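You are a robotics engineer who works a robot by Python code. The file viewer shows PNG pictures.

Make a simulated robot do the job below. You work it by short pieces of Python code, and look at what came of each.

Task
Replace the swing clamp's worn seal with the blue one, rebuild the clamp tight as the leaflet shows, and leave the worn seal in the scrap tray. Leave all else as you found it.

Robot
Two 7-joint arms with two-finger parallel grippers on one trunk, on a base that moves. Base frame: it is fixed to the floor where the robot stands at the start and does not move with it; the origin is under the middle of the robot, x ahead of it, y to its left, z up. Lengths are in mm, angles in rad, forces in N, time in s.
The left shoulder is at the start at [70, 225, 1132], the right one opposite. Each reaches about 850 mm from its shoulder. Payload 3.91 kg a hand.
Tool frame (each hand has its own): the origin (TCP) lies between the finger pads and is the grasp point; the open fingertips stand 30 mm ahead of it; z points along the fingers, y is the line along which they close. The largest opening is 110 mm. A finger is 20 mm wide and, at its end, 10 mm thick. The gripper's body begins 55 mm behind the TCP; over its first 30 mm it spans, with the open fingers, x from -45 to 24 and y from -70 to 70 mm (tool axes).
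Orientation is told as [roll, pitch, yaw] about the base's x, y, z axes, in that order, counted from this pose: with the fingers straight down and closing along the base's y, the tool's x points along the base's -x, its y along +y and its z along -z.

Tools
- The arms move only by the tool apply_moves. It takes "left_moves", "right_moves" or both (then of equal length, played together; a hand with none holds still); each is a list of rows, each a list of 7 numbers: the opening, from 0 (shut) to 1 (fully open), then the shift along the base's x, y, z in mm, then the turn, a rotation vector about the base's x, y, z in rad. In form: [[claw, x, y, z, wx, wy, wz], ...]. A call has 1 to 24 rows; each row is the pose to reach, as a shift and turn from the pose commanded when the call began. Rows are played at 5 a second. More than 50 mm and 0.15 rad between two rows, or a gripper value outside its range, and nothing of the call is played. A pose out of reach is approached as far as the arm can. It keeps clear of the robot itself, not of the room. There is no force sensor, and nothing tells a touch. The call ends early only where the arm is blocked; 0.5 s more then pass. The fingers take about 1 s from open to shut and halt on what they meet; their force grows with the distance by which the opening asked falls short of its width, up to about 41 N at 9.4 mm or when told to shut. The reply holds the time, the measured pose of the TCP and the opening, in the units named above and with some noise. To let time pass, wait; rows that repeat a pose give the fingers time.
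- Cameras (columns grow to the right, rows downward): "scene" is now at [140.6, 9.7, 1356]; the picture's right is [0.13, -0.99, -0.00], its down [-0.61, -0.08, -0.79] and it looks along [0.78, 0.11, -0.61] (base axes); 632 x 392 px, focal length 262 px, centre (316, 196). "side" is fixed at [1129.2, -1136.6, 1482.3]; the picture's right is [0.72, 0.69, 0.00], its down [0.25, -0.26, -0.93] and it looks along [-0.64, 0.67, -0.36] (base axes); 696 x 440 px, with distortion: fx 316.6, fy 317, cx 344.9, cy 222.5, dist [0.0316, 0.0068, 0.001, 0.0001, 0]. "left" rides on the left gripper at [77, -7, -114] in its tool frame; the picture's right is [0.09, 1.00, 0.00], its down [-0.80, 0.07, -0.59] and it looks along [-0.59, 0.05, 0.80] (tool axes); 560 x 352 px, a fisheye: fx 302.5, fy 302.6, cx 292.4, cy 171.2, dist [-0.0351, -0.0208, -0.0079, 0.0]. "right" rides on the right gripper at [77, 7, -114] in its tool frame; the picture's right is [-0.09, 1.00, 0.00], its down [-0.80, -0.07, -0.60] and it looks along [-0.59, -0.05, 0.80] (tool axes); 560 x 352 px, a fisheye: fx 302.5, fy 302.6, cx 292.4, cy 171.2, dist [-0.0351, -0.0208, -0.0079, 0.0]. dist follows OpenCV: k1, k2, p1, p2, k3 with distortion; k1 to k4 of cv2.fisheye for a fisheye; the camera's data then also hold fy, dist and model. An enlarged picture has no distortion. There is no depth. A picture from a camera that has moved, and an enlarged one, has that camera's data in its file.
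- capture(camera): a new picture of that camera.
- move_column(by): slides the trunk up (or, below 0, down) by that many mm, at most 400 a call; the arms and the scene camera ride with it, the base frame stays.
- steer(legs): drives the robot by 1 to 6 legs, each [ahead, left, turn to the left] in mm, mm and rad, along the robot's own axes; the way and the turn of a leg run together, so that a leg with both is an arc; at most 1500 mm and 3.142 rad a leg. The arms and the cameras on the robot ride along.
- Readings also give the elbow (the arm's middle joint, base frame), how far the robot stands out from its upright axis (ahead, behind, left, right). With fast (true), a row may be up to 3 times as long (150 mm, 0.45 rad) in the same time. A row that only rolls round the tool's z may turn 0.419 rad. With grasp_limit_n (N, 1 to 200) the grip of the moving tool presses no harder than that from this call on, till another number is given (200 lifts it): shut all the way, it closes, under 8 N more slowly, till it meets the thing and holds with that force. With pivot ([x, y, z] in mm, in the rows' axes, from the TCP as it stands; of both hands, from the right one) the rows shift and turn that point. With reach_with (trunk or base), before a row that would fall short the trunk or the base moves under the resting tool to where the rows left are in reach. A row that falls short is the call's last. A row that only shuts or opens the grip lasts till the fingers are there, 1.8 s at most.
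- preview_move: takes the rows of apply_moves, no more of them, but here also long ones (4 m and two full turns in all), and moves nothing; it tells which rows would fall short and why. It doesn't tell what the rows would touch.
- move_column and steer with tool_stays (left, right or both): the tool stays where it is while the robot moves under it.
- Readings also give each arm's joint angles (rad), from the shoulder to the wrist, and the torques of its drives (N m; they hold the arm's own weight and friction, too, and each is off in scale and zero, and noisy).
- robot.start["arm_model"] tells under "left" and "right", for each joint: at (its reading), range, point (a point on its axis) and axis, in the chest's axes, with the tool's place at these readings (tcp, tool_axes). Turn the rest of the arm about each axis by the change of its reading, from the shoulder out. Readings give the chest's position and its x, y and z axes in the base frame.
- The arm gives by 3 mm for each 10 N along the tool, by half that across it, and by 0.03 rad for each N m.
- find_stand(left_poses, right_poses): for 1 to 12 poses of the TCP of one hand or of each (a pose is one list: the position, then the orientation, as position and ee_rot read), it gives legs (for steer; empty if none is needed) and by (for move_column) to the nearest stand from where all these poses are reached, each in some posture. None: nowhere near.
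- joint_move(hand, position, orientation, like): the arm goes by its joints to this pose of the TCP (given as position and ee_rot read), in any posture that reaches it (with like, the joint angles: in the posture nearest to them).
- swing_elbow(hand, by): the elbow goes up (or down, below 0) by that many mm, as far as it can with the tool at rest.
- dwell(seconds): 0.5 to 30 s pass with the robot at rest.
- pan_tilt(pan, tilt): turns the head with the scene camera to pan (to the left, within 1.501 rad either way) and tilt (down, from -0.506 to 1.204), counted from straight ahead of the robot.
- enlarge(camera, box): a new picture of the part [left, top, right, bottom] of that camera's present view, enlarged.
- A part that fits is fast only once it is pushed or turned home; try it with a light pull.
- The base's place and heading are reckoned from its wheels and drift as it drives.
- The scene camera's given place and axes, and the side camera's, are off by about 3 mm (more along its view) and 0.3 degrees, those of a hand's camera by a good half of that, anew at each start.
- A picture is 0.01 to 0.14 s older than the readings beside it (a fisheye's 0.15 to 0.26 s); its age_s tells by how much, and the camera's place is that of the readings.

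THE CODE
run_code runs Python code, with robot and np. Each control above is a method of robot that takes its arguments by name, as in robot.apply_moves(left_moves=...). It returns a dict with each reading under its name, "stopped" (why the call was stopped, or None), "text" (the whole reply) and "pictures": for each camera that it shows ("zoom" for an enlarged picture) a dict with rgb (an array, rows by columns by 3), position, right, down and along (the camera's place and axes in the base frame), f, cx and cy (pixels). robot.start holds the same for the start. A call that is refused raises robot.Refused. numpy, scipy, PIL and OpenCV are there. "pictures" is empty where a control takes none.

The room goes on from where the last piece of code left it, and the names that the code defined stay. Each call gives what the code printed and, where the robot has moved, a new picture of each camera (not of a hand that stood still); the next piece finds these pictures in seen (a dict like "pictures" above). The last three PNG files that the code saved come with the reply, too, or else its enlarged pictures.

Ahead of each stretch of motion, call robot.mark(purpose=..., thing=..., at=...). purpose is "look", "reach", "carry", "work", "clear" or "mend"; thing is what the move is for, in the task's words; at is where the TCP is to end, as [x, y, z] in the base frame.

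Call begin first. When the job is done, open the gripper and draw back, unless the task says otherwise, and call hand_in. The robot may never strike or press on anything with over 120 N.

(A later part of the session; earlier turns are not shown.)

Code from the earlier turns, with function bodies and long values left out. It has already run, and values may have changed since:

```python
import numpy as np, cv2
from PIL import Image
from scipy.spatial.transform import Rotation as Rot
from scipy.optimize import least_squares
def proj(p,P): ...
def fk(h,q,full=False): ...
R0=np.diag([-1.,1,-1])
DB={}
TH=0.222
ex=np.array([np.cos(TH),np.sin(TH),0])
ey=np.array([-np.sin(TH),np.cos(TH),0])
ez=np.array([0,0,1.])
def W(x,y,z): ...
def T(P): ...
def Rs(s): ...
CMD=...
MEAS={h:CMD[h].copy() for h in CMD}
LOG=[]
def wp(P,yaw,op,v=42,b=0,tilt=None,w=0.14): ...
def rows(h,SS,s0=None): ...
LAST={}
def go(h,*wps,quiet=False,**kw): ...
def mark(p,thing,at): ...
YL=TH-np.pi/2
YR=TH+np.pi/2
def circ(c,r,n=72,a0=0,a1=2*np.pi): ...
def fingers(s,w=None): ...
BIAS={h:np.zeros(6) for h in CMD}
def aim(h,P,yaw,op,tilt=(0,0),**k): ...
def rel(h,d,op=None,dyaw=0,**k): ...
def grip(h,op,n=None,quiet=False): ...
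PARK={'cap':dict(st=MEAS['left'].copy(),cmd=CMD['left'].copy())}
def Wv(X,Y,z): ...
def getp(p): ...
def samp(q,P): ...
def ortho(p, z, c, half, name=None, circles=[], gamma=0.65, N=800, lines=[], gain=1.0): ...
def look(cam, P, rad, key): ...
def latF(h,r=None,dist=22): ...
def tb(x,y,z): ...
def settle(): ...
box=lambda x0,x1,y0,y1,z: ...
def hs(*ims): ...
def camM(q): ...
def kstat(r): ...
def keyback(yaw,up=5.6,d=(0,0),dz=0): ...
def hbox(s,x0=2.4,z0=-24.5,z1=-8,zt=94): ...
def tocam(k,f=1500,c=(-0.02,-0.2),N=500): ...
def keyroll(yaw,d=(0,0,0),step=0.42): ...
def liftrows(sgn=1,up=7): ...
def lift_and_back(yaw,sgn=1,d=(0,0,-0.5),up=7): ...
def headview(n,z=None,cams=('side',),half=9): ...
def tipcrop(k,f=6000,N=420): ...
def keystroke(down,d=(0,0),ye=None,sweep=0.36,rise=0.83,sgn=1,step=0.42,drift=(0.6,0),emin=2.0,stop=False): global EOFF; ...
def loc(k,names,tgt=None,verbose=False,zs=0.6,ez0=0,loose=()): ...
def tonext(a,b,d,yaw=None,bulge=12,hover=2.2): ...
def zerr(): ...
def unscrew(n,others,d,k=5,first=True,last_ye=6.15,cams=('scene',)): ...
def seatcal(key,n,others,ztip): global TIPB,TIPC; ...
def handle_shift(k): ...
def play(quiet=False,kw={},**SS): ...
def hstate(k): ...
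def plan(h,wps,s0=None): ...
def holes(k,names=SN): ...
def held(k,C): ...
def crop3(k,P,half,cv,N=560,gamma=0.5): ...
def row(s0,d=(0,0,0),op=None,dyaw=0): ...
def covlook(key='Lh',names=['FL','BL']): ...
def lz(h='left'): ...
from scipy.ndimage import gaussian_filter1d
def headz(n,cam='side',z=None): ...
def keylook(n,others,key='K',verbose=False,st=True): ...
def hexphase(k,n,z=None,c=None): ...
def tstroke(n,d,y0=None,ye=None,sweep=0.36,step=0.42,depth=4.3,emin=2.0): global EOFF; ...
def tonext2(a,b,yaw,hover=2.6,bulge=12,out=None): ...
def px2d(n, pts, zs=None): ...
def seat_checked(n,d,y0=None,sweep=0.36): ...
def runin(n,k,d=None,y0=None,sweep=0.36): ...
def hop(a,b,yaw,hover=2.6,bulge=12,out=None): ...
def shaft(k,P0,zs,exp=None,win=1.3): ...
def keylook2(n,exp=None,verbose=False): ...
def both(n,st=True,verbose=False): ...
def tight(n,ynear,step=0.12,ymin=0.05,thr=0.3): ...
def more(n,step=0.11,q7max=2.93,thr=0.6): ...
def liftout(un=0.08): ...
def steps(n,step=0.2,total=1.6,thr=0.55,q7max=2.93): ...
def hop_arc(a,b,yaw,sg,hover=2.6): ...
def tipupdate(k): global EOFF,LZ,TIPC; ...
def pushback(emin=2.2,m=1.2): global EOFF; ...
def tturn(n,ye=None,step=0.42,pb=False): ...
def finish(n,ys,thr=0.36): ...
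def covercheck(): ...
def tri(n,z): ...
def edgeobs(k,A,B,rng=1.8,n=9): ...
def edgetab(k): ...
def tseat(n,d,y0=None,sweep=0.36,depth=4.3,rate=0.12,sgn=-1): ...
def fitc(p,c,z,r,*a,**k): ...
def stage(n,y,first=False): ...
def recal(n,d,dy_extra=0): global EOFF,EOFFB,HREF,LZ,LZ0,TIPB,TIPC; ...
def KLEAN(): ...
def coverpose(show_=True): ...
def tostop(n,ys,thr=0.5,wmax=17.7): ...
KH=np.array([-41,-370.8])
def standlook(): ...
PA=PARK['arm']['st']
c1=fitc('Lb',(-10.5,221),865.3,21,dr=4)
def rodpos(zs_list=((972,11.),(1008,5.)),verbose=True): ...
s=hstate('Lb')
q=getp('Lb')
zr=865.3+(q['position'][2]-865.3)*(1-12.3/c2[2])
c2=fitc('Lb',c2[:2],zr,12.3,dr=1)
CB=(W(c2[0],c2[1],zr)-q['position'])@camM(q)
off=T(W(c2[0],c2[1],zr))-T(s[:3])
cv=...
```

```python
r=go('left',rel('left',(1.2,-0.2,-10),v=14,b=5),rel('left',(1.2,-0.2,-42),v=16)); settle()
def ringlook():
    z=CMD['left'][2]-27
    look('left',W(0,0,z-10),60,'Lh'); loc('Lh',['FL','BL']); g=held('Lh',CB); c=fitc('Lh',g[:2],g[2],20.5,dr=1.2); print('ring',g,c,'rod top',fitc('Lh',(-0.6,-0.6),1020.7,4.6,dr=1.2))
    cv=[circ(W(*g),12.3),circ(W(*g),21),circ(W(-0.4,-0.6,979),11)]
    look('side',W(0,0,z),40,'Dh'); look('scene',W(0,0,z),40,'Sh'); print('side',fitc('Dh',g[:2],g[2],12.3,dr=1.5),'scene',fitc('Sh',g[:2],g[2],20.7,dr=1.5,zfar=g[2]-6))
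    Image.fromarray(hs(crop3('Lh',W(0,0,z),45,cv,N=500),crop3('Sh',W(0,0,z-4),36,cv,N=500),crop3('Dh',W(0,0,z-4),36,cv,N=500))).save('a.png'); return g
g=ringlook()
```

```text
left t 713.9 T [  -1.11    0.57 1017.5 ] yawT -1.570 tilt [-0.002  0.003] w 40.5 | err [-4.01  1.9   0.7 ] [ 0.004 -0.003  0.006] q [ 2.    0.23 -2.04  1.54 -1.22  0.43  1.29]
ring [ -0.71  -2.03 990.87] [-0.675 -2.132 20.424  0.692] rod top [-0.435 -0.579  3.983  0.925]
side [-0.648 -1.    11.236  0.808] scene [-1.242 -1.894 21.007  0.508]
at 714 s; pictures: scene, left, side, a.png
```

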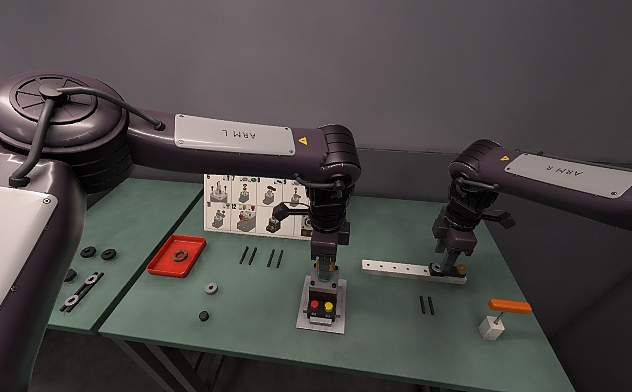

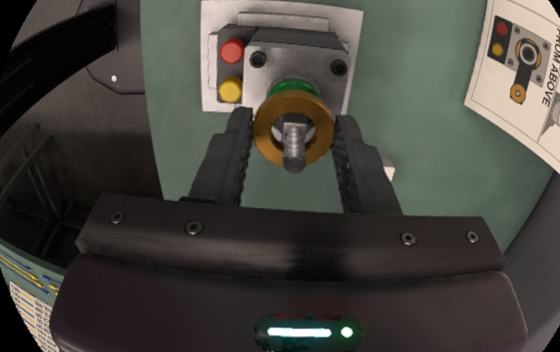

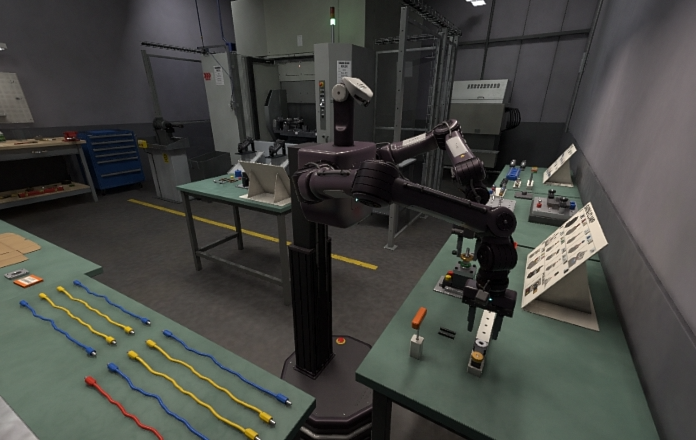

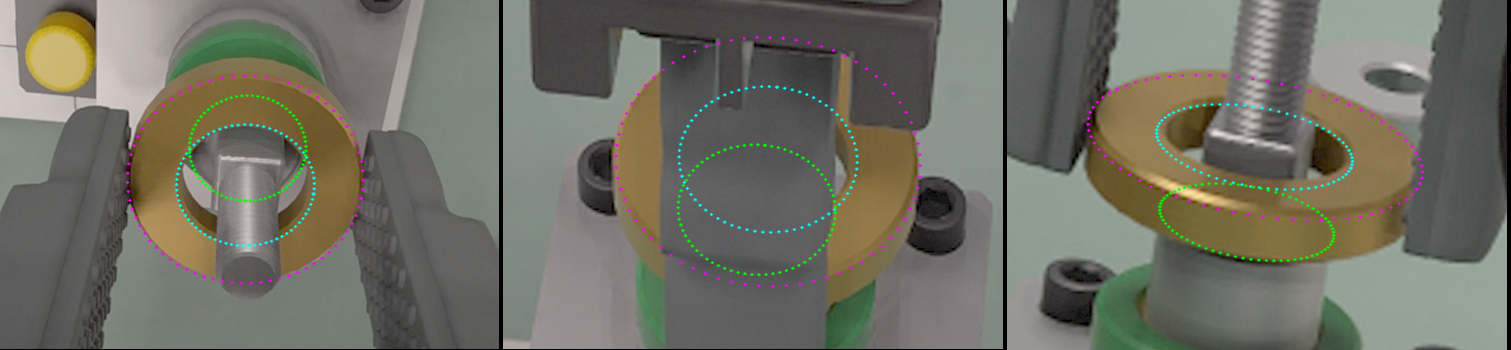

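```python
e0=lz(); r=go('left',rel('left',(0.3,1.3,-2),v=3),rel('left',(0.3,1.3,-11),v=3.5)); e=lz(); print(e0,e,latF('left'),r['left_joint torques'])
if e<e0+2.2:
    r=go('left',rel('left',(0,0,-11),v=3.5)); e=lz(); print(e,latF('left'),r['left_joint torques'])
settle(); g=ringlook()
Image.fromarray(hs(crop3('Dh',W(0,0,962),40,[],N=640),crop3('DK1',W(0,0,962),40,[],N=640))).save('b.png')
```

```text
left t 715.7 T [   0.58    0.79 1004.7 ] yawT -1.572 tilt [-0.001 -0.   ] w 40.5 | err [-2.61  0.83 -1.1 ] [ 0.002 -0.002  0.003] q [ 1.98  0.23 -2.05  1.54 -1.21  0.41  1.29]
0.6087656994463941 -0.27726872607308906 [ 5.1 -0. ] [28.27, 0.38, 7.0, -4.67, 0.39, -1.03, 0.07]
left t 716.7 T [ -0.62   0.46 997.2 ] yawT -1.571 tilt [-0.001 -0.004] w 40.5 | err [-3.82  0.49  2.4 ] [ 0.003 -0.002 -0.001] q [ 1.98  0.22 -2.07  1.54 -1.18  0.4   1.3 ]
2.318344718345543 [ 2.6 -0.4] [24.54, -0.22, 6.04, -3.33, 0.3, -0.51, 0.14]
ring [  0.32  -1.37 971.1 ] [ 0.358 -1.483 20.425  0.642] rod top [ 0.043 -0.843  3.941  0.983]
side [ 0.372 -0.948 11.654  0.492] scene [ 0.429 -1.086 21.227  0.483]
at 717 s; pictures: scene, left, side, a.png, b.png
```

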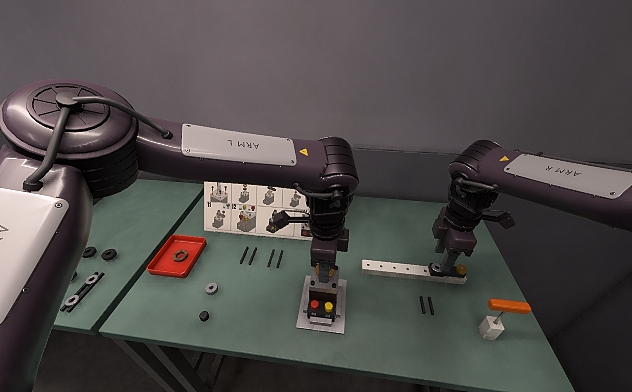

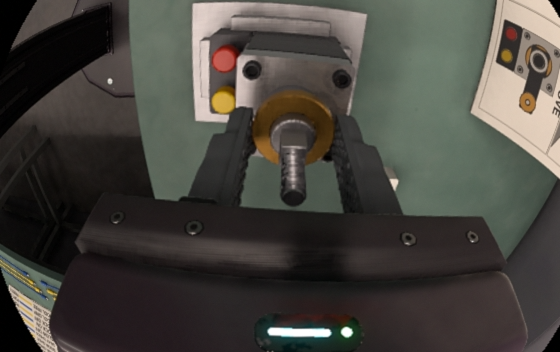

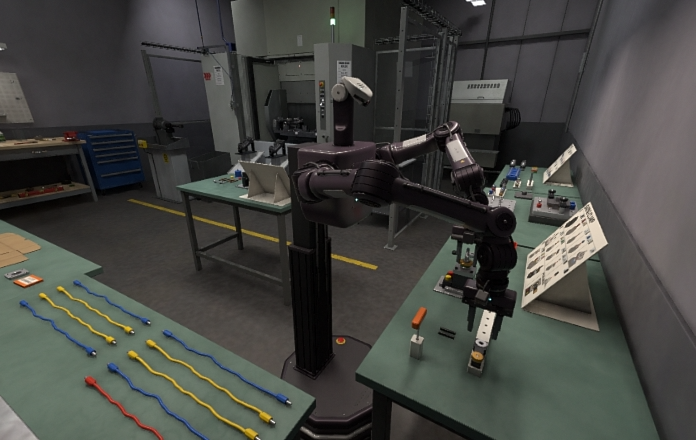

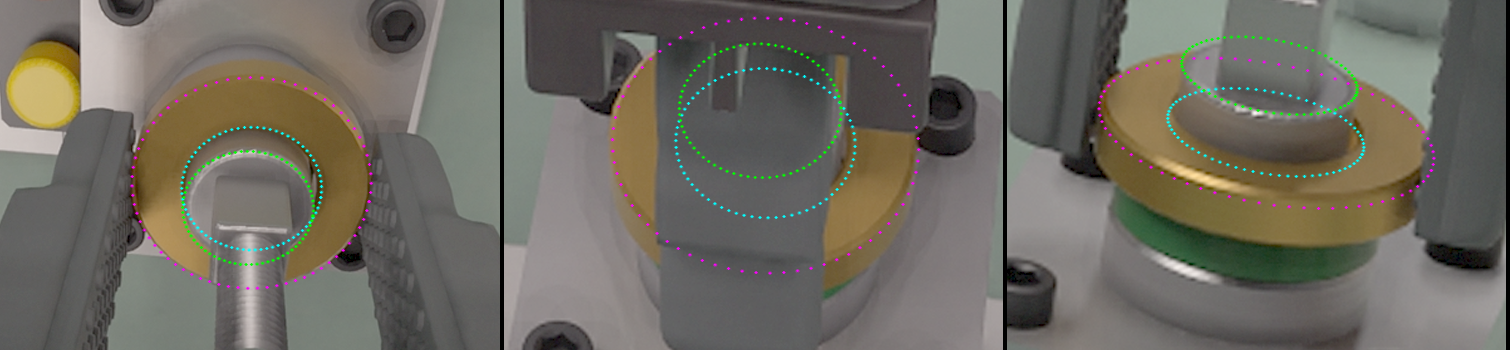

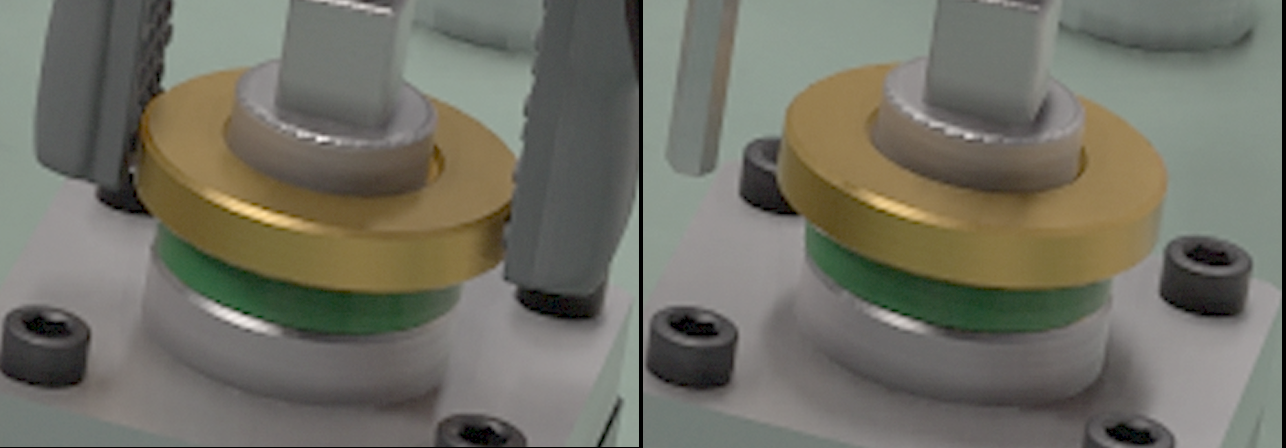

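```python
print([(r_['t'],T(c['left'][:3]).round(0).tolist(),round(float(m['left'][2]-c['left'][2]),1),r_['left_joint torques'][0],float(m['left'][6])) for c,m,r_ in LOG if 331<r_['t']<345])
mark('clear','brass ring',W(-18,287,945))
r=grip('left',56,quiet=True)
PN=T(PARK['nut']['st'][:3]); print(PN); BIAS['left'][:3]=np.array([-3.5,2.5,2.0])
r=go('left',rel('left',(0,3,14),v=16,b=8),wp(W(-4,90,1020),YL+0.2,56,v=42,b=40),aim('left',W(PN[0],PN[1],985),TH-0.1,46,v=42,b=25),aim('left',W(PN[0],PN[1],942),TH,46,v=25))
settle()
look('right',W(100,-305,890),60,'Ra'); s=hstate('Ra'); print('right',T(s[:3]),s[3]-YR,T(MEAS['right'][:3]))
w=fitc('Ra',(99,-286),894.5,14,dr=3.5); wi=fitc('Ra',w[:2],894.5,6,dr=1.5); kb=fitc('Ra',(100,-346),901,13,dr=4); print('washer',w,wi,'knob',kb)
ortho('Ra',891.8,(100,-310),55,'a.png',circles=[(w[0],w[1],w[2],894.5),(kb[0],kb[1],kb[2],901)],N=800,gamma=0.45)
look('side',W(100,-310,890),60,'Da'); look('scene',W(100,-310,890),60,'Sa')
Image.fromarray(hs(crop3('Da',W(100,-310,885),50,[],N=640),crop3('Sa',W(100,-310,885),65,[],N=640))).save('b.png')
```

```text
[(331.5, [4.0, -1.0, 1011.0], 73.8, 23.52, 58.2), (334.5, [4.0, -1.0, 1011.0], 3.4, 26.24, 58.2), (335.0, [4.0, -1.0, 1011.0], 3.5, 26.88, 58.2), (336.2, [3.0, -1.0, 994.0], 2.1, 27.89, 68.0), (337.1, [3.0, -1.0, 994.0], 1.7, 26.71, 40.9), (340.5, [-7.0, 219.0, 884.0], 5.7, 18.99, 40.9), (341.4, [-7.0, 219.0, 884.0], 4.6, 15.6, 51.3), (344.5, [3.0, -1.0, 1001.0], 3.7, 27.86, 51.6)]
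[-17.87 288.34 896.2 ]
left t 721.9 T [-15.42 284.28 942.9 ] yawT -0.003 tilt [-0.002 -0.008] w 45.8 | err [-0.4  -0.84  2.9 ] [ 0.    -0.003 -0.005] q [ 1.94  0.96 -2.18  1.69 -1.24  0.16  2.26]
right [  98.18 -284.15  959.41] -0.005313603583624538 [  99.  -284.4  959.1]
washer [ 100.88  -283.031   13.629    0.9  ] [ 100.918 -283.08     6.172    1.   ] knob [ 100.562 -343.165   12.63     0.858]
at 722 s; pictures: scene, left, side, a.png, b.png
```

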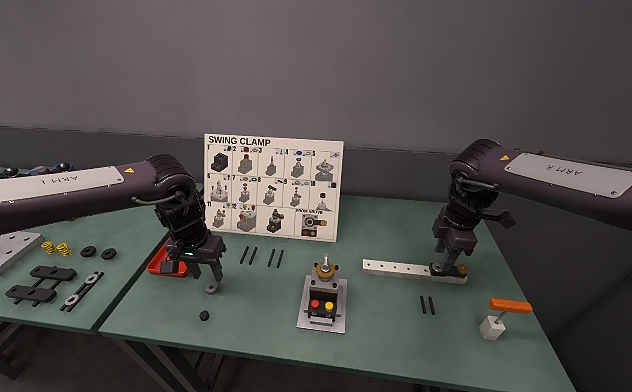

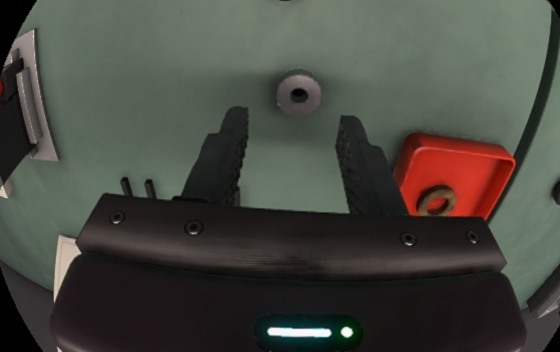

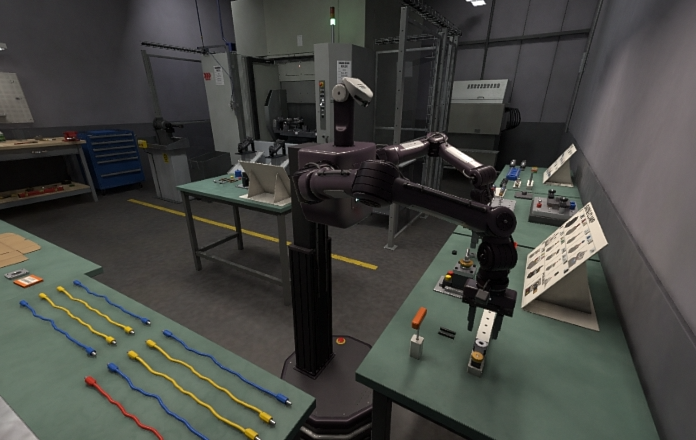

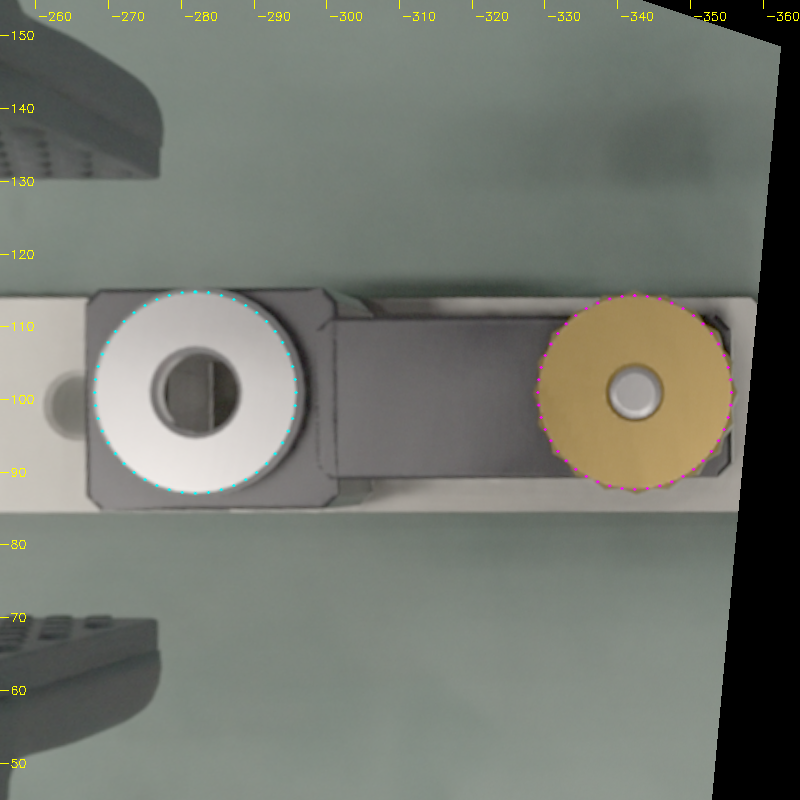

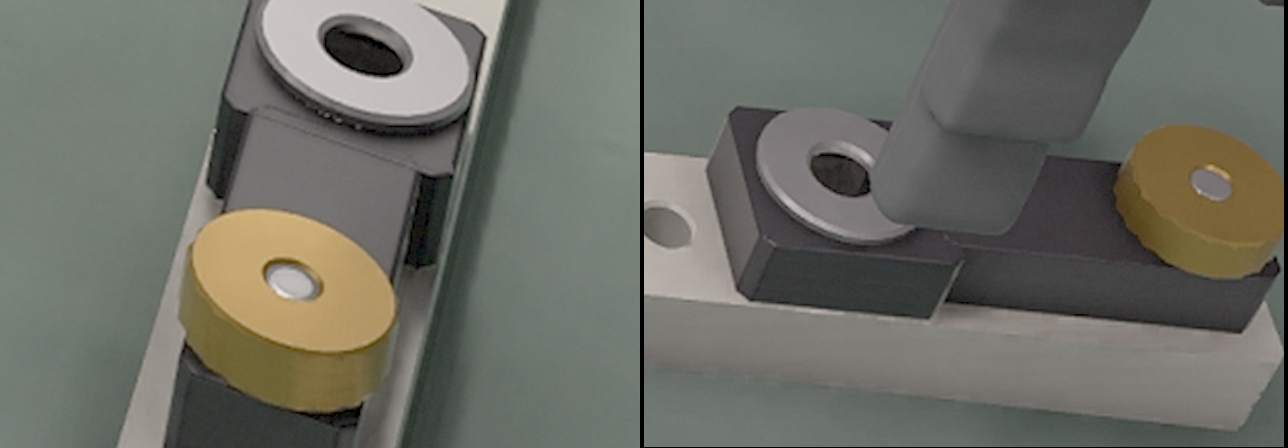

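```python
mark('reach','clamp arm',W(100.2,-285,910.5))
r=go('right',rel('right',(2.0,-0.8,-22),dyaw=0.005,v=22,b=10),rel('right',(2.0,-0.8,-48.3),dyaw=0.005,v=15)); settle()
look('right',W(100,-300,890),55,'Ra'); s=hstate('Ra'); print('right',T(s[:3]),s[3]-YR,T(MEAS['right'][:3]))
wi=fitc('Ra',(100.5,-283.5),894.5,6.17,dr=2.5); print(wi,wi[:2]-T(s[:3])[:2],'dz',(s[2]+114-894.5)*(6.172/wi[2]-1))
look('side',W(100,-295,890),50,'Da'); look('scene',W(100,-295,890),50,'Sa'); cv=fingers(s)
Image.fromarray(hs(crop3('Ra',W(100,-290,890),45,cv,N=500),crop3('Da',W(100,-290,885),42,cv,N=500),crop3('Sa',W(100,-290,885),45,cv,N=500))).save('b.png')
```

```text
right t 723.7 T [  98.5  -285.21  911.8 ] yawT 1.575 tilt [0.003 0.003] w 46.4 | err [-3.1   1.59  0.4 ] [-0.003  0.002  0.004] q [ 1.75  0.43 -2.21  1.09 -1.12  0.4   0.7 ]
right [  98.28 -284.46  912.19] 0.003246894312081583 [  98.48 -285.31  912.2 ]
[ 100.677 -281.91     6.235    1.   ] [2.397 2.55 ] dz -1.3298173347699633
at 724 s; pictures: scene, right, side, b.png
```

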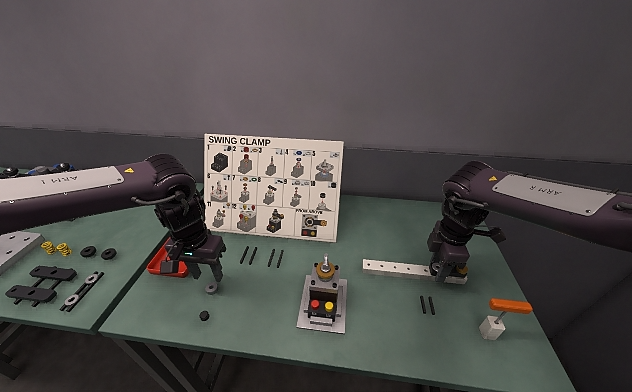

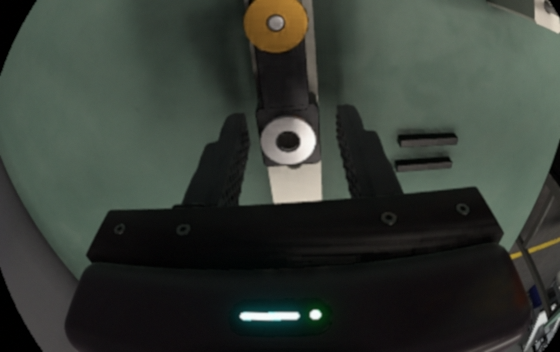

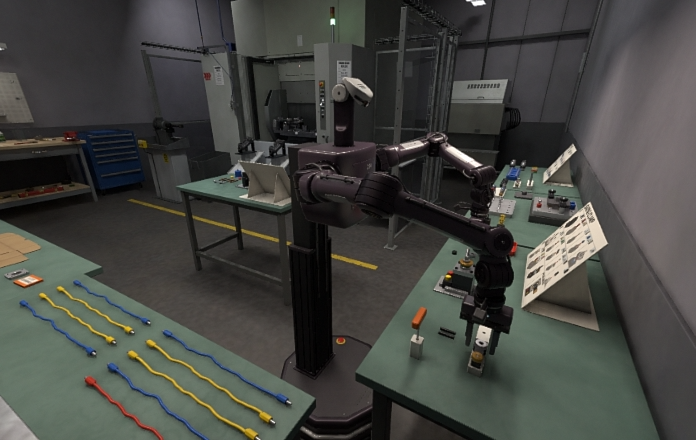

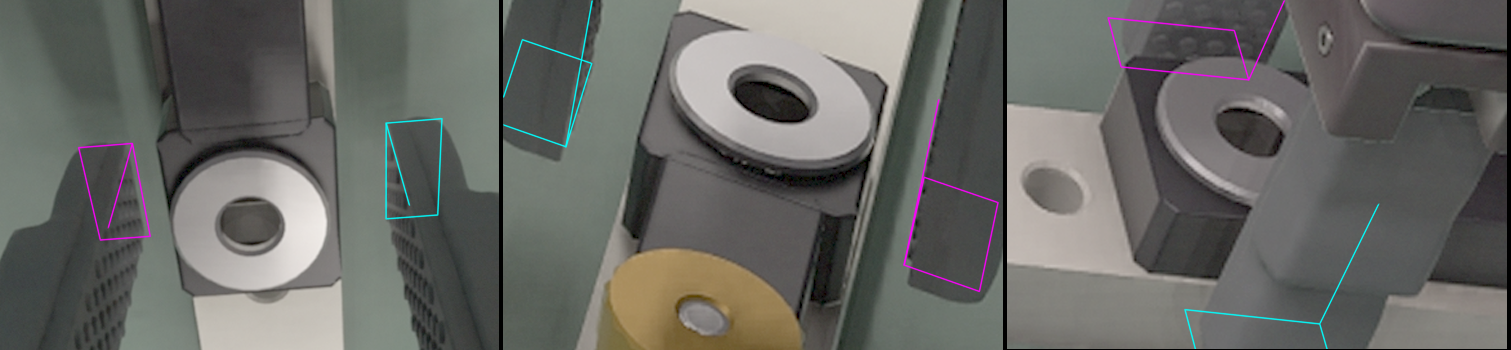

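```python
r=play(right=row(CMD['right'],(1.7,0,0),op=18)[None],kw=dict(grasp_limit_n=200))
if 28<MEAS['right'][6]<31:
    mark('carry','clamp arm with its washer',W(0,-1,1013))
    P0=T(CMD['right'][:3]); BIAS['right'][:3]=tb(-2.5,1.8,0.8); BIAS['right'][3:6]=[-0.003,0.002,0.003]
    r=go('right',rel('right',(0,0,12),v=6),rel('right',(0,0,50),v=16,b=20),wp(W(P0[0]-25,P0[1]+70,1064),None,None,v=32,b=60),aim('right',W(-0.6,-2.6,1061),YR,None,v=30)); settle()
    def armlook():
        z=CMD['right'][2]-17
        look('right',W(0,-22,z-12),72,'Rh'); print('screws',loc('Rh',['FR','BR'],verbose=True),DB['Rh'].get('E',np.zeros(6)).round(3)); s=hstate('Rh'); t=T(s[:3])
        wi=fitc('Rh',t[:2]+[0.7,2],t[2]-16.6,6.17,dr=2.0); zw=t[2]-16.6+130.6*(1-6.172/wi[2]); print('hand',t,'yaw %.4f'%(s[3]-YR),'washer',wi,zw)
        look('side',W(0,-20,z-10),55,'Dh'); look('scene',W(0,-20,z-10),60,'Sh')
        cv=[circ(W(wi[0],wi[1],t[2]-16.6),6.17),circ(W(-0.5,-0.7,1020.7),4),box(-6.5,5.5,-6.7,5.3,993)]
        ortho('Rh',t[2]-19.3,(0,-28),50,'a.png',lines=cv,N=800,gamma=0.5)
        Image.fromarray(hs(crop3('Dh',W(0,-20,z-14),50,cv,N=680),crop3('Sh',W(0,-25,z-14),58,cv,N=680))).save('b.png'); return wi,t
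    wi,t=armlook()
```

```text
right t 724.9 T [ 101.53 -283.65  911.7 ] yawT 1.575 tilt [0.003 0.003] w 29.4 | err [-1.77  3.15  0.3 ] [-0.003  0.002  0.004] q [ 1.75  0.42 -2.21  1.08 -1.13  0.41  0.69]
right t 728.7 T [   1.18    0.25 1059.7 ] yawT 1.566 tilt [-0.003  0.003] w 18.0 | err [-0.72  4.65 -0.5 ] [-0.008 -0.001  0.005] q [ 2.09 -0.04 -2.04  1.32 -1.23  0.62  1.35]
FR [-25.02  -23.168   4.83    0.933]
BR [ 23.274 -23.6     4.83    1.   ]
screws 2 [ 0.751 -0.347 -0.459  0.    -0.     0.006]
hand [   0.43    0.22 1059.73] yaw 0.0020 washer [3.102 3.583 6.224 0.45 ] 1044.2210454749063
at 729 s; pictures: scene, right, side, a.png, b.png
```

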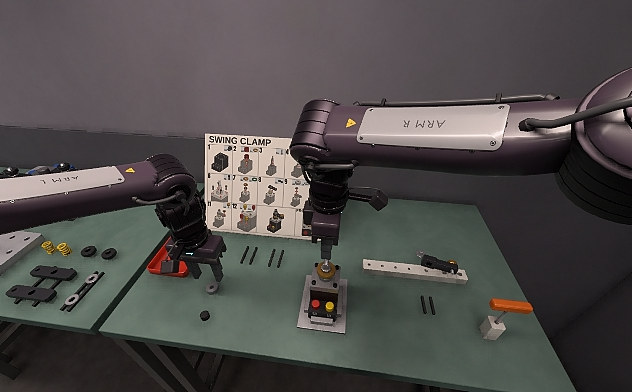

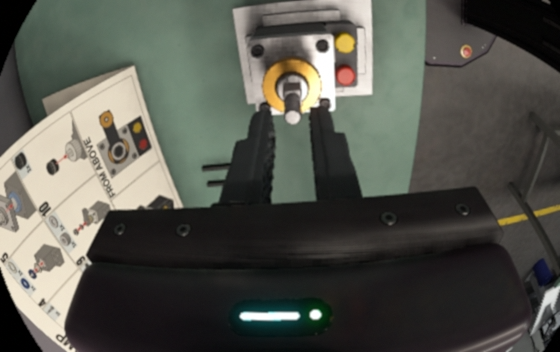

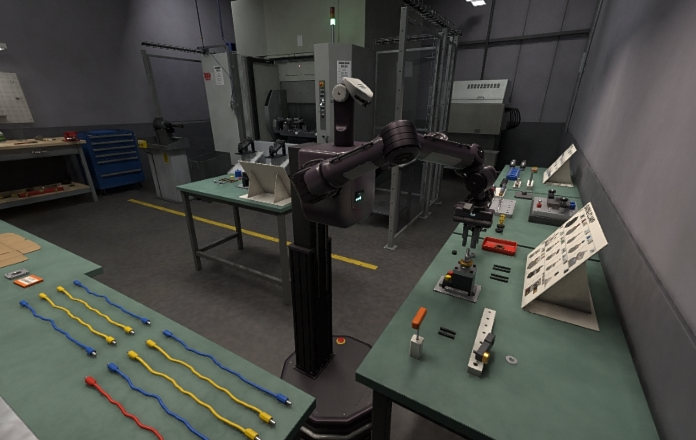

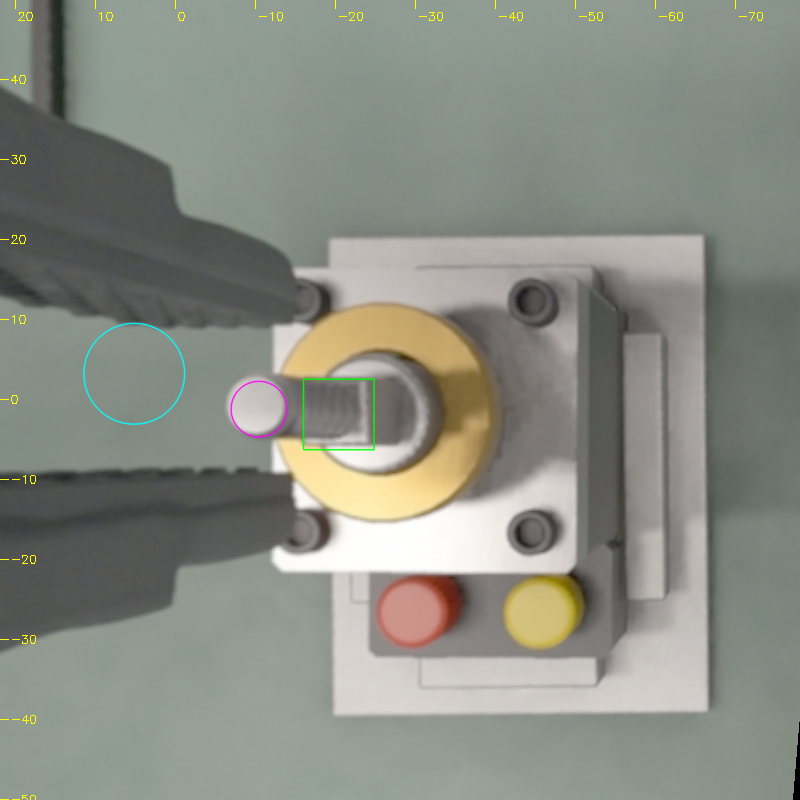

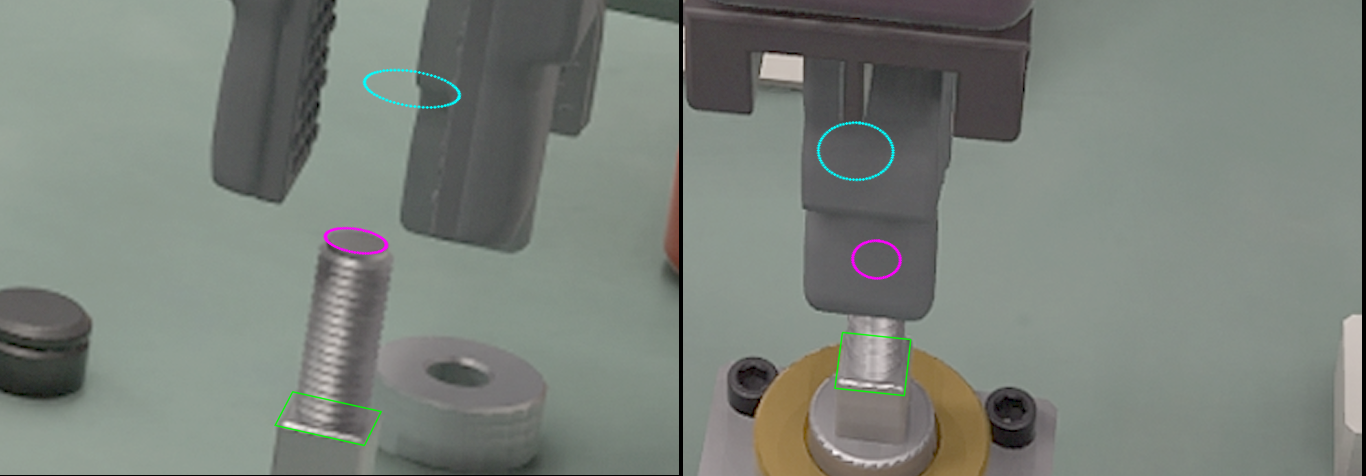

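```python
look('side',W(115,-305,880),85,'Da'); look('scene',W(115,-295,880),90,'Sa')
Image.fromarray(crop3('Da',W(115,-305,880),95,[],N=1200)).save('a.png'); Image.fromarray(crop3('Sa',W(115,-295,885),95,[],N=1200)).save('b.png')
for c,m,r_ in LOG[-4:]: print(r_['t'],T(m['right'][:3]),m['right'][6])
```

```text
724.2 [  98.48 -285.31  912.2 ] 46.4
724.9 [ 101.53 -283.65  911.7 ] 29.4
728.7 [   1.18    0.25 1059.7 ] 18.0
729.2 [  -0.56    1.16 1059.1 ] 18.0
at 729 s; pictures: a.png, b.png
```

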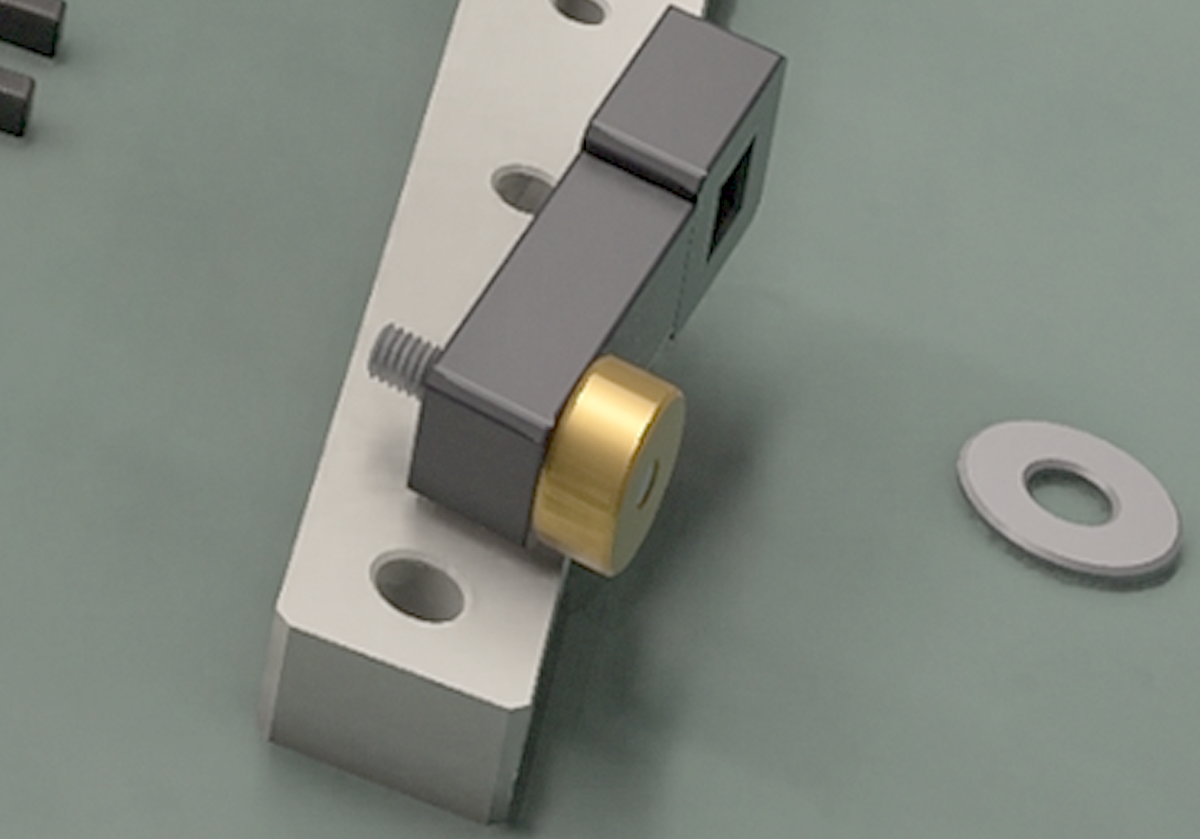

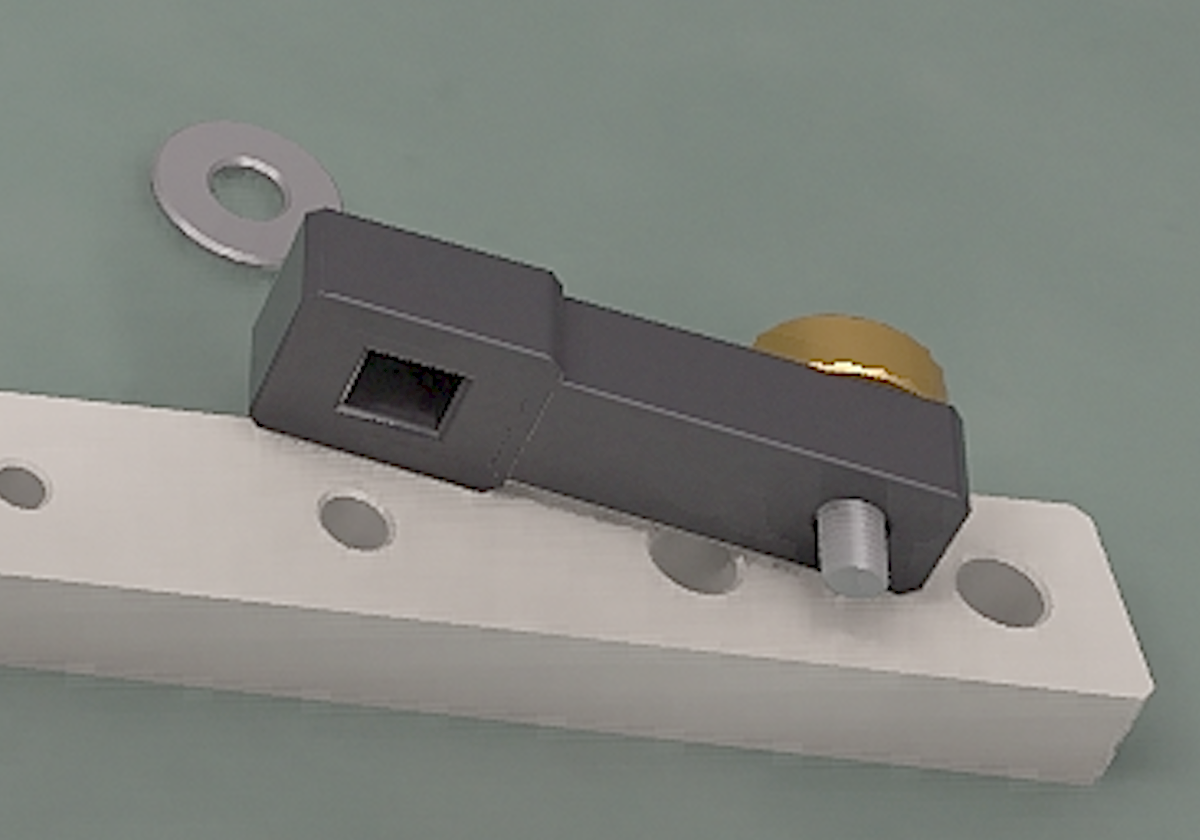

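```python
def uncrop(k,P,half,N,xy):
    q=getp(k); uv=proj(q,P)[0]; h=half*q['f']/np.linalg.norm(np.array(P)-q['position']); sc=N/2/h
    return np.array([uv[0]-h,uv[1]-h*0.7])+np.array(xy,float)/sc
Pd=W(115,-305,880); Ps=W(115,-295,885)
obsD=[((670,7),(-15,15,0)),((785,55),(-15,15,1)),((703,172),(15,15,1)),((592,122),(15,15,0)),((437,368),(70,11,0)),((548,420),(70,11,1)),((410,485),(72,-9,0)),((525,545),(72,-9,1))]
obsS=[((320,293),(-15,15,0)),((328,208),(-15,15,1)),((551,270),(15,15,1)),((548,357),(15,15,0)),((955,495),(70,11,0)),((953,404),(70,11,1)),((258,425),(-15,-15,0)),((487,491),(15,-15,0)),((918,594),(70,-11,0))]
RT=np.array([ex,ey,ez]).T
def armpts(x,pts,th=14.5):   # x: position (table), rotvec (table) on top of R_; arm axes a,b,c
    R=Rot.from_rotvec(x[3:6]).as_matrix()@ARM_R0; p=np.array(pts,float)*[1,1,1]; return np.array([W(*(x[:3]+R@v)) for v in p])
ARM_R0=np.array([[0,-1,0],[0,0,1],[1,0,0]],float).T   # a=-Y', b=+Z, c=+X'
print('det',np.linalg.det(ARM_R0))
def res(x):
    out=[]
    for k,P,ob,dx in(('Da',Pd,obsD,0),('Sa',Ps,obsS,1)):
        q=getp(k); pts=armpts(x,[(a,b,c*x[6]) for _,(a,b,c) in ob])+(0.5-dx)*tb(*x[7:10]); sc=q['f']/np.linalg.norm(P-q['position'])
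        out.append(((proj(q,pts)-np.array([uncrop(k,P,95,1200,u) for u,_ in ob]))/sc).ravel())
    return np.r_[np.concatenate(out),x[7:10]*0.3]
s=least_squares(res,[108,-260,892,0,0,0,14.5,0,0,0]); x=s.x; print(x.round(3),np.abs(s.fun).max(),np.sqrt((s.fun**2).mean())); ARMX=x
R=Rot.from_rotvec(x[3:6]).as_matrix()@ARM_R0; print('axes a,b,c',R.T.round(3))
def armcurves(x,th):
    hub=[(-17,-13),(-15,-15),(15,-15),(17,-13),(17,-11),(70,-11),(72,-9),(72,9),(70,11),(17,11),(17,13),(15,15),(-15,15),(-17,13),(-17,-13)]
    a=np.linspace(0,6.283,37)
    return [armpts(x,[(p,q_,c) for p,q_ in hub]) for c in(0,th)]+[armpts(x,[(p,q_,c) for p,q_ in[(-6.2,-6.2),(6.2,-6.2),(6.2,6.2),(-6.2,6.2),(-6.2,-6.2)]]) for c in(0,th)]+[armpts(x,[(60+13*np.cos(t),13*np.sin(t),th+9.5) for t in a])]
cv=armcurves(x,x[6])
Image.fromarray(hs(crop3('Da',Pd,70,cv,N=800),crop3('Sa',Ps,70,cv,N=800))).save('a.png')
for k,P,u in(('Da',Pd,(1069,493)),('Sa',Ps,(248,188))):
    q=getp(k); uv=uncrop(k,P,95,1200,u); dr=q['along']+q['right']*(uv[0]-q['cx'])/q['f']+q['down']*(uv[1]-q['cy'])/q['f']; p=T(q['position']+dr*(861-q['position'][2])/dr[2]); print(k,p,fitc(k,p[:2],861,6.1,dr=1.5))
print(LAST['r']['chest position'],LAST['r']['right_joint angles'])
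```

```text
det -1.0
[ 110.688 -264.148  891.089    0.029   -0.016   -0.208   15.276   -2.21     3.824    1.483] 2.495318934281527 0.7380423779044065
axes a,b,c [[-0.207 -0.978 -0.03 ]
 [-0.019 -0.027  0.999]
 [ 0.978 -0.207  0.013]]
Da [ 172.24 -263.72  861.  ] [ 172.687 -263.57     6.079    0.858]
Sa [ 172.68 -263.25  861.  ] [ 172.359 -263.532    6.211    0.892]
[283.8, -316.5, 1240.2] [2.086, -0.042, -2.033, 1.321, -1.229, 0.614, 1.351]
at 729 s; pictures: a.png
```

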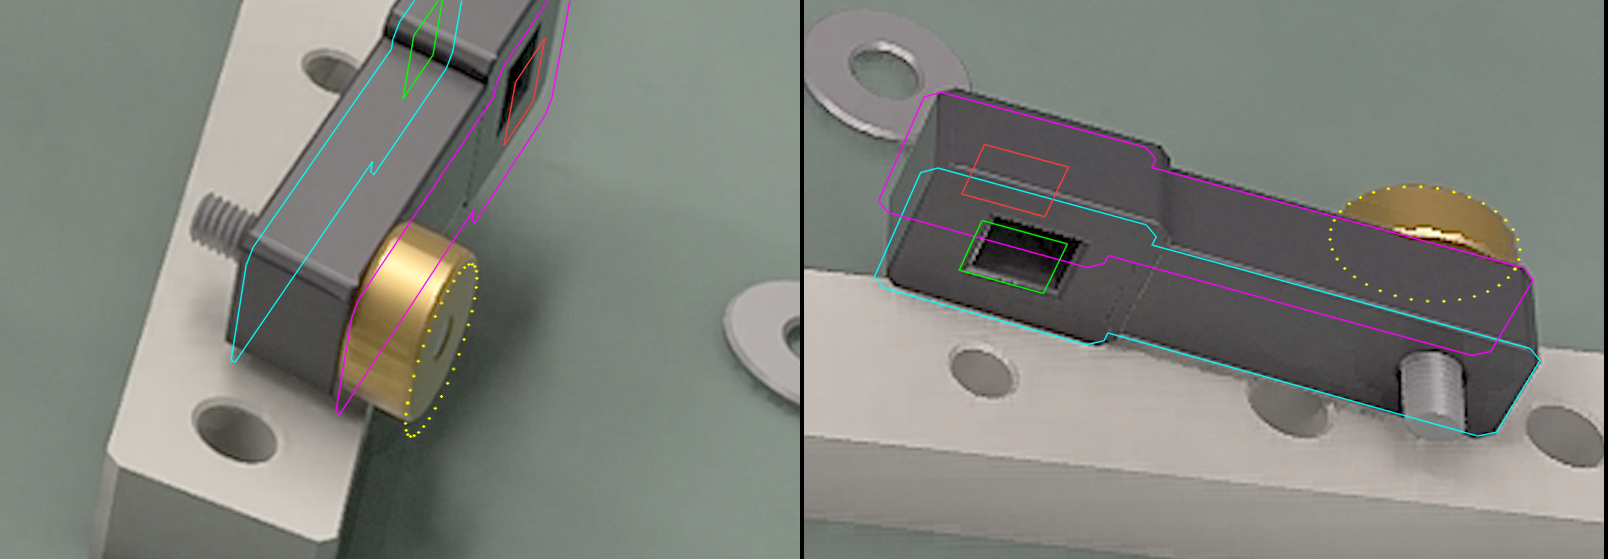

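```python
a_=np.array([-0.207,-0.978,-0.04]); c_=np.array([0.978,-0.207,0]); G0=np.array([110,-265,891.5])+35*a_+7.3*c_; print(G0)
yawG=TH+1.362; HOR=(-np.pi/2*ey)[:2]
S1=plan('right',[wp(W(G0[0]-10,G0[1]+30,1010),yawG,40,b=40),wp(W(G0[0],G0[1],911),yawG,40),wp(W(G0[0],G0[1],1000),yawG,40,b=30),wp(W(60,-190,1060),YR,40,tilt=HOR*0.35,b=40),wp(W(-20,-70,1050),YR,40,tilt=HOR,b=20),wp(W(-20,-35,1040),YR,40,tilt=HOR),wp(W(-20,-35,987),YR,40,tilt=HOR)])
idx=np.unique(np.linspace(0,len(S1)-1,24).round().astype(int)); print(len(S1),robot.preview_move(right_moves=rows('right',S1[idx]))['text'])
print((RT.T@Rs(S1[-1])).round(2))
```

```text
[ 109.894 -300.741  890.1  ]
26 right hand would fall short: row 20, 21, 22, 23, 24 (row 20: joint 5 at its end (1 is at the shoulder); short by 9.0 mm and 0.052 rad; another posture of the arm reaches the last pose; with reach_with the robot looks for a place from which the rows are in reach)
[[ 0.  0.  1.]
 [-1.  0.  0.]
 [-0. -1.  0.]]
at 729 s; pictures: scene, side
```

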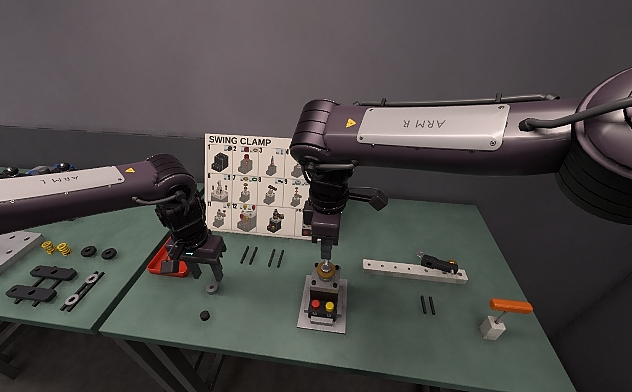

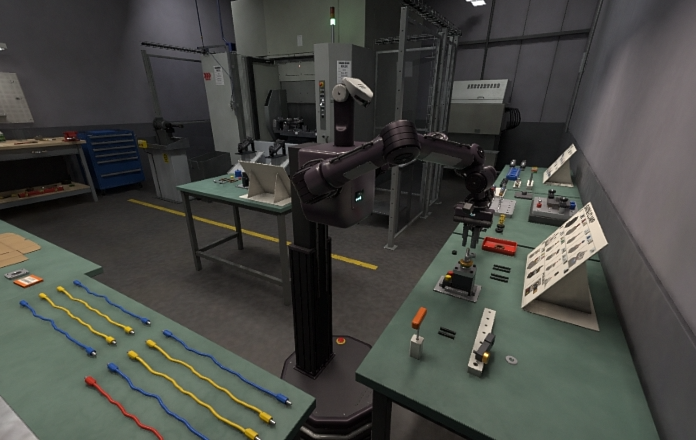

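```python
RNG=np.array(robot.start['arm_model']['right']['range']); Ch=np.array(LAST['r']['chest axes']).T; Cp=np.array(LAST['r']['chest position'])
def ik(s,q0,fix=None,dz=0,h='right'):
    Pt=Ch.T@(s[:3]-Cp-[0,0,dz]); Rt=Ch.T@Rs(s)
    def f(q):
        P,R=fk(h,q,True)[:2]; e=np.r_[(P-Pt)/100,Rot.from_matrix(R@Rt.T).as_rotvec(),(q-q0)*0.002]
        return e if fix is None else np.r_[e,q[fix[0]]-fix[1]]
    r=least_squares(f,np.clip(q0,RNG[:,0]+1e-3,RNG[:,1]-1e-3),bounds=(RNG[:,0],RNG[:,1])); return r.x,np.abs(r.fun[:6]).max()
q0=np.array(LAST['r']['right_joint angles']); print(ik(CMD['right'],q0))
def horstate(P,psi=0,yaw0=None):
    R=Rot.from_rotvec([0,0,psi]).as_matrix()@Rs(np.r_[0,0,0,YR,HOR,0]); z=-R[:,2]; ax=np.cross(ez,z); n=np.linalg.norm(ax); tv=ax/n*np.arctan2(n,z[2])
    M=Rot.from_rotvec(-tv).as_matrix()@R@R0; return np.r_[P,np.arctan2(M[1,0],M[0,0]),tv[:2],18]
for psi in(0,0.2,0.35):
  for dz in(0,-100):
    s=horstate(W(-20,-35,987),psi); print('psi',psi,'trunk',dz)
    for q3 in(-2.4,-2.0,-1.6,-1.2,-0.8,-0.4,0):
        q,e=ik(s,np.array([1.0,0.3,q3,2.0,-1.0,0.5,1.0]),fix=(2,q3),dz=dz); el=T(Cp+[0,0,dz]+Ch@fk('right',q,True)[2][3])
        print('   ',q.round(2),'err %.3f'%e,'elbow',el.round(0))
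```

```text
(array([ 2.083, -0.035, -2.047,  1.314, -1.223,  0.615,  1.328]), np.float64(1.08485578989217e-07))
psi 0 trunk 0
    [ 1.65  0.07 -2.4   1.93 -0.02 -1.82  0.85] err 0.000 elbow [-140. -273. 1249.]
    [ 1.35  0.2  -2.    1.86 -0.99 -1.91  1.4 ] err 0.000 elbow [-152. -307. 1169.]
    [ 1.07  0.24 -1.65  1.81 -1.47 -2.01  1.55] err 0.079 elbow [-181. -317. 1098.]
    [ 0.88  0.23 -1.36  1.83 -1.47 -2.01  1.3 ] err 0.221 elbow [-210. -315. 1055.]
    [-0.22 -0.08 -0.8   1.89  0.76 -0.01 -1.87] err 0.000 elbow [-493. -227.  947.]
    [-0.5  -0.4  -0.48  1.93  0.17  0.11 -2.12] err 0.055 elbow [-556. -139.  993.]
    [-0.5  -0.4  -0.28  1.93 -0.2   0.1  -2.07] err 0.224 elbow [-555. -142.  991.]
psi 0 trunk -100
    [ 1.89  0.13 -2.4   2.11  0.52 -1.81  0.32] err 0.000 elbow [-152. -291. 1222.]
    [ 1.62  0.34 -2.    2.12 -0.4  -1.8   0.8 ] err 0.000 elbow [-152. -347. 1148.]
    [ 1.27  0.34 -1.6   2.05 -1.16 -1.91  1.17] err 0.000 elbow [-165. -348. 1054.]
    [ 0.96  0.28 -1.25  2.02 -1.47 -2.01  1.14] err 0.078 elbow [-197. -330.  977.]
    [ 0.74  0.18 -0.97  2.04 -1.47 -2.01  0.85] err 0.238 elbow [-231. -302.  929.]
    [ 0.57  0.05 -0.69  2.09 -1.47 -1.91  0.52] err 0.428 elbow [-266. -269.  896.]
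    [-0.46 -0.4  -0.34  2.16 -0.23 -0.18 -2.03] err 0.317 elbow [-545. -141.  887.]
psi 0.2 trunk 0
    [ 1.72  0.05 -2.4   1.97 -0.62 -1.72  1.45] err 0.000 elbow [-141. -266. 1271.]
    [ 1.36  0.18 -2.02  1.85 -1.47 -1.91  1.87] err 0.027 elbow [-151. -302. 1171.]
    [ 1.12  0.24 -1.71  1.83 -1.47 -2.    1.59] err 0.178 elbow [-176. -318. 1110.]
    [ 0.2   0.37 -1.2   1.93  1.   -0.31 -1.46] err 0.000 elbow [-377. -356.  962.]
    [-0.17  0.13 -0.8   1.97  0.61 -0.14 -1.7 ] err 0.000 elbow [-477. -290.  944.]
    [-0.51 -0.38 -0.4   1.99 -0.01 -0.04 -2.08] err 0.000 elbow [-560. -145.  992.]
    [-0.48 -0.4  -0.19  1.97 -0.37 -0.05 -2.  ] err 0.166 elbow [-549. -144.  988.]
psi 0.2 trunk -100
    [ 2.01  0.21 -2.4   2.2   0.01 -1.6   0.83] err 0.000 elbow [-166. -313. 1253.]
    [ 1.71  0.31 -2.    2.15 -1.04 -1.67  1.44] err 0.000 elbow [-151. -340. 1173.]
    [ 1.33  0.35 -1.63  2.09 -1.47 -1.81  1.48] err 0.057 elbow [-160. -350. 1072.]
    [ 1.04  0.34 -1.29  2.09 -1.47 -1.85  1.15] err 0.145 elbow [-188. -346. 1000.]
    [ 0.79  0.26 -0.96  2.12 -1.47 -1.79  0.81] err 0.295 elbow [-223. -327.  943.]
    [-0.47 -0.4  -0.48  2.2  -0.   -0.3  -2.11] err 0.073 elbow [-547. -139.  889.]
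    [-0.41 -0.4  -0.24  2.2  -0.41 -0.35 -1.89] err 0.256 elbow [-531. -143.  881.]
psi 0.35 trunk 0
    [ 1.29  0.39 -2.38  1.91  1.47 -0.84 -0.79] err 0.043 elbow [-174. -367. 1148.]
    [ 1.42  0.16 -2.07  1.87 -1.47 -1.89  1.92] err 0.136 elbow [-147. -296. 1185.]
    [ 0.6   0.57 -1.6   1.95  1.08 -0.46 -1.14] err 0.000 elbow [-293. -411. 1024.]
    [ 0.24  0.51 -1.2   1.98  0.83 -0.32 -1.31] err 0.000 elbow [-369. -396.  980.]
    [-0.1   0.29 -0.8   2.01  0.49 -0.19 -1.53] err 0.000 elbow [-457. -338.  950.]
    [-0.42 -0.17 -0.4   2.02 -0.04 -0.13 -1.87] err 0.000 elbow [-543. -205.  964.]
    [-0.44 -0.4  -0.13  1.99 -0.5  -0.15 -1.94] err 0.114 elbow [-541. -145.  984.]
psi 0.35 trunk -100
    [ 2.13  0.07 -2.4   2.21 -0.68 -1.5   1.61] err 0.000 elbow [-178. -272. 1288.]
    [ 1.73  0.23 -2.02  2.12 -1.47 -1.66  1.9 ] err 0.057 elbow [-147. -316. 1179.]
    [ 0.8   0.61 -1.6   2.17  1.11 -0.72 -1.23] err 0.000 elbow [-257. -420.  961.]
    [ 0.4   0.52 -1.2   2.2   0.87 -0.6  -1.4 ] err 0.000 elbow [-330. -399.  896.]
    [-0.01  0.25 -0.8   2.22  0.52 -0.48 -1.64] err 0.000 elbow [-431. -325.  847.]
    [-0.45 -0.4  -0.41  2.23 -0.12 -0.42 -2.04] err 0.015 elbow [-542. -140.  886.]
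    [-0.36 -0.4  -0.17  2.21 -0.55 -0.44 -1.78] err 0.192 elbow [-518. -144.  876.]
at 729 s; pictures: none, as the robot has not moved
```

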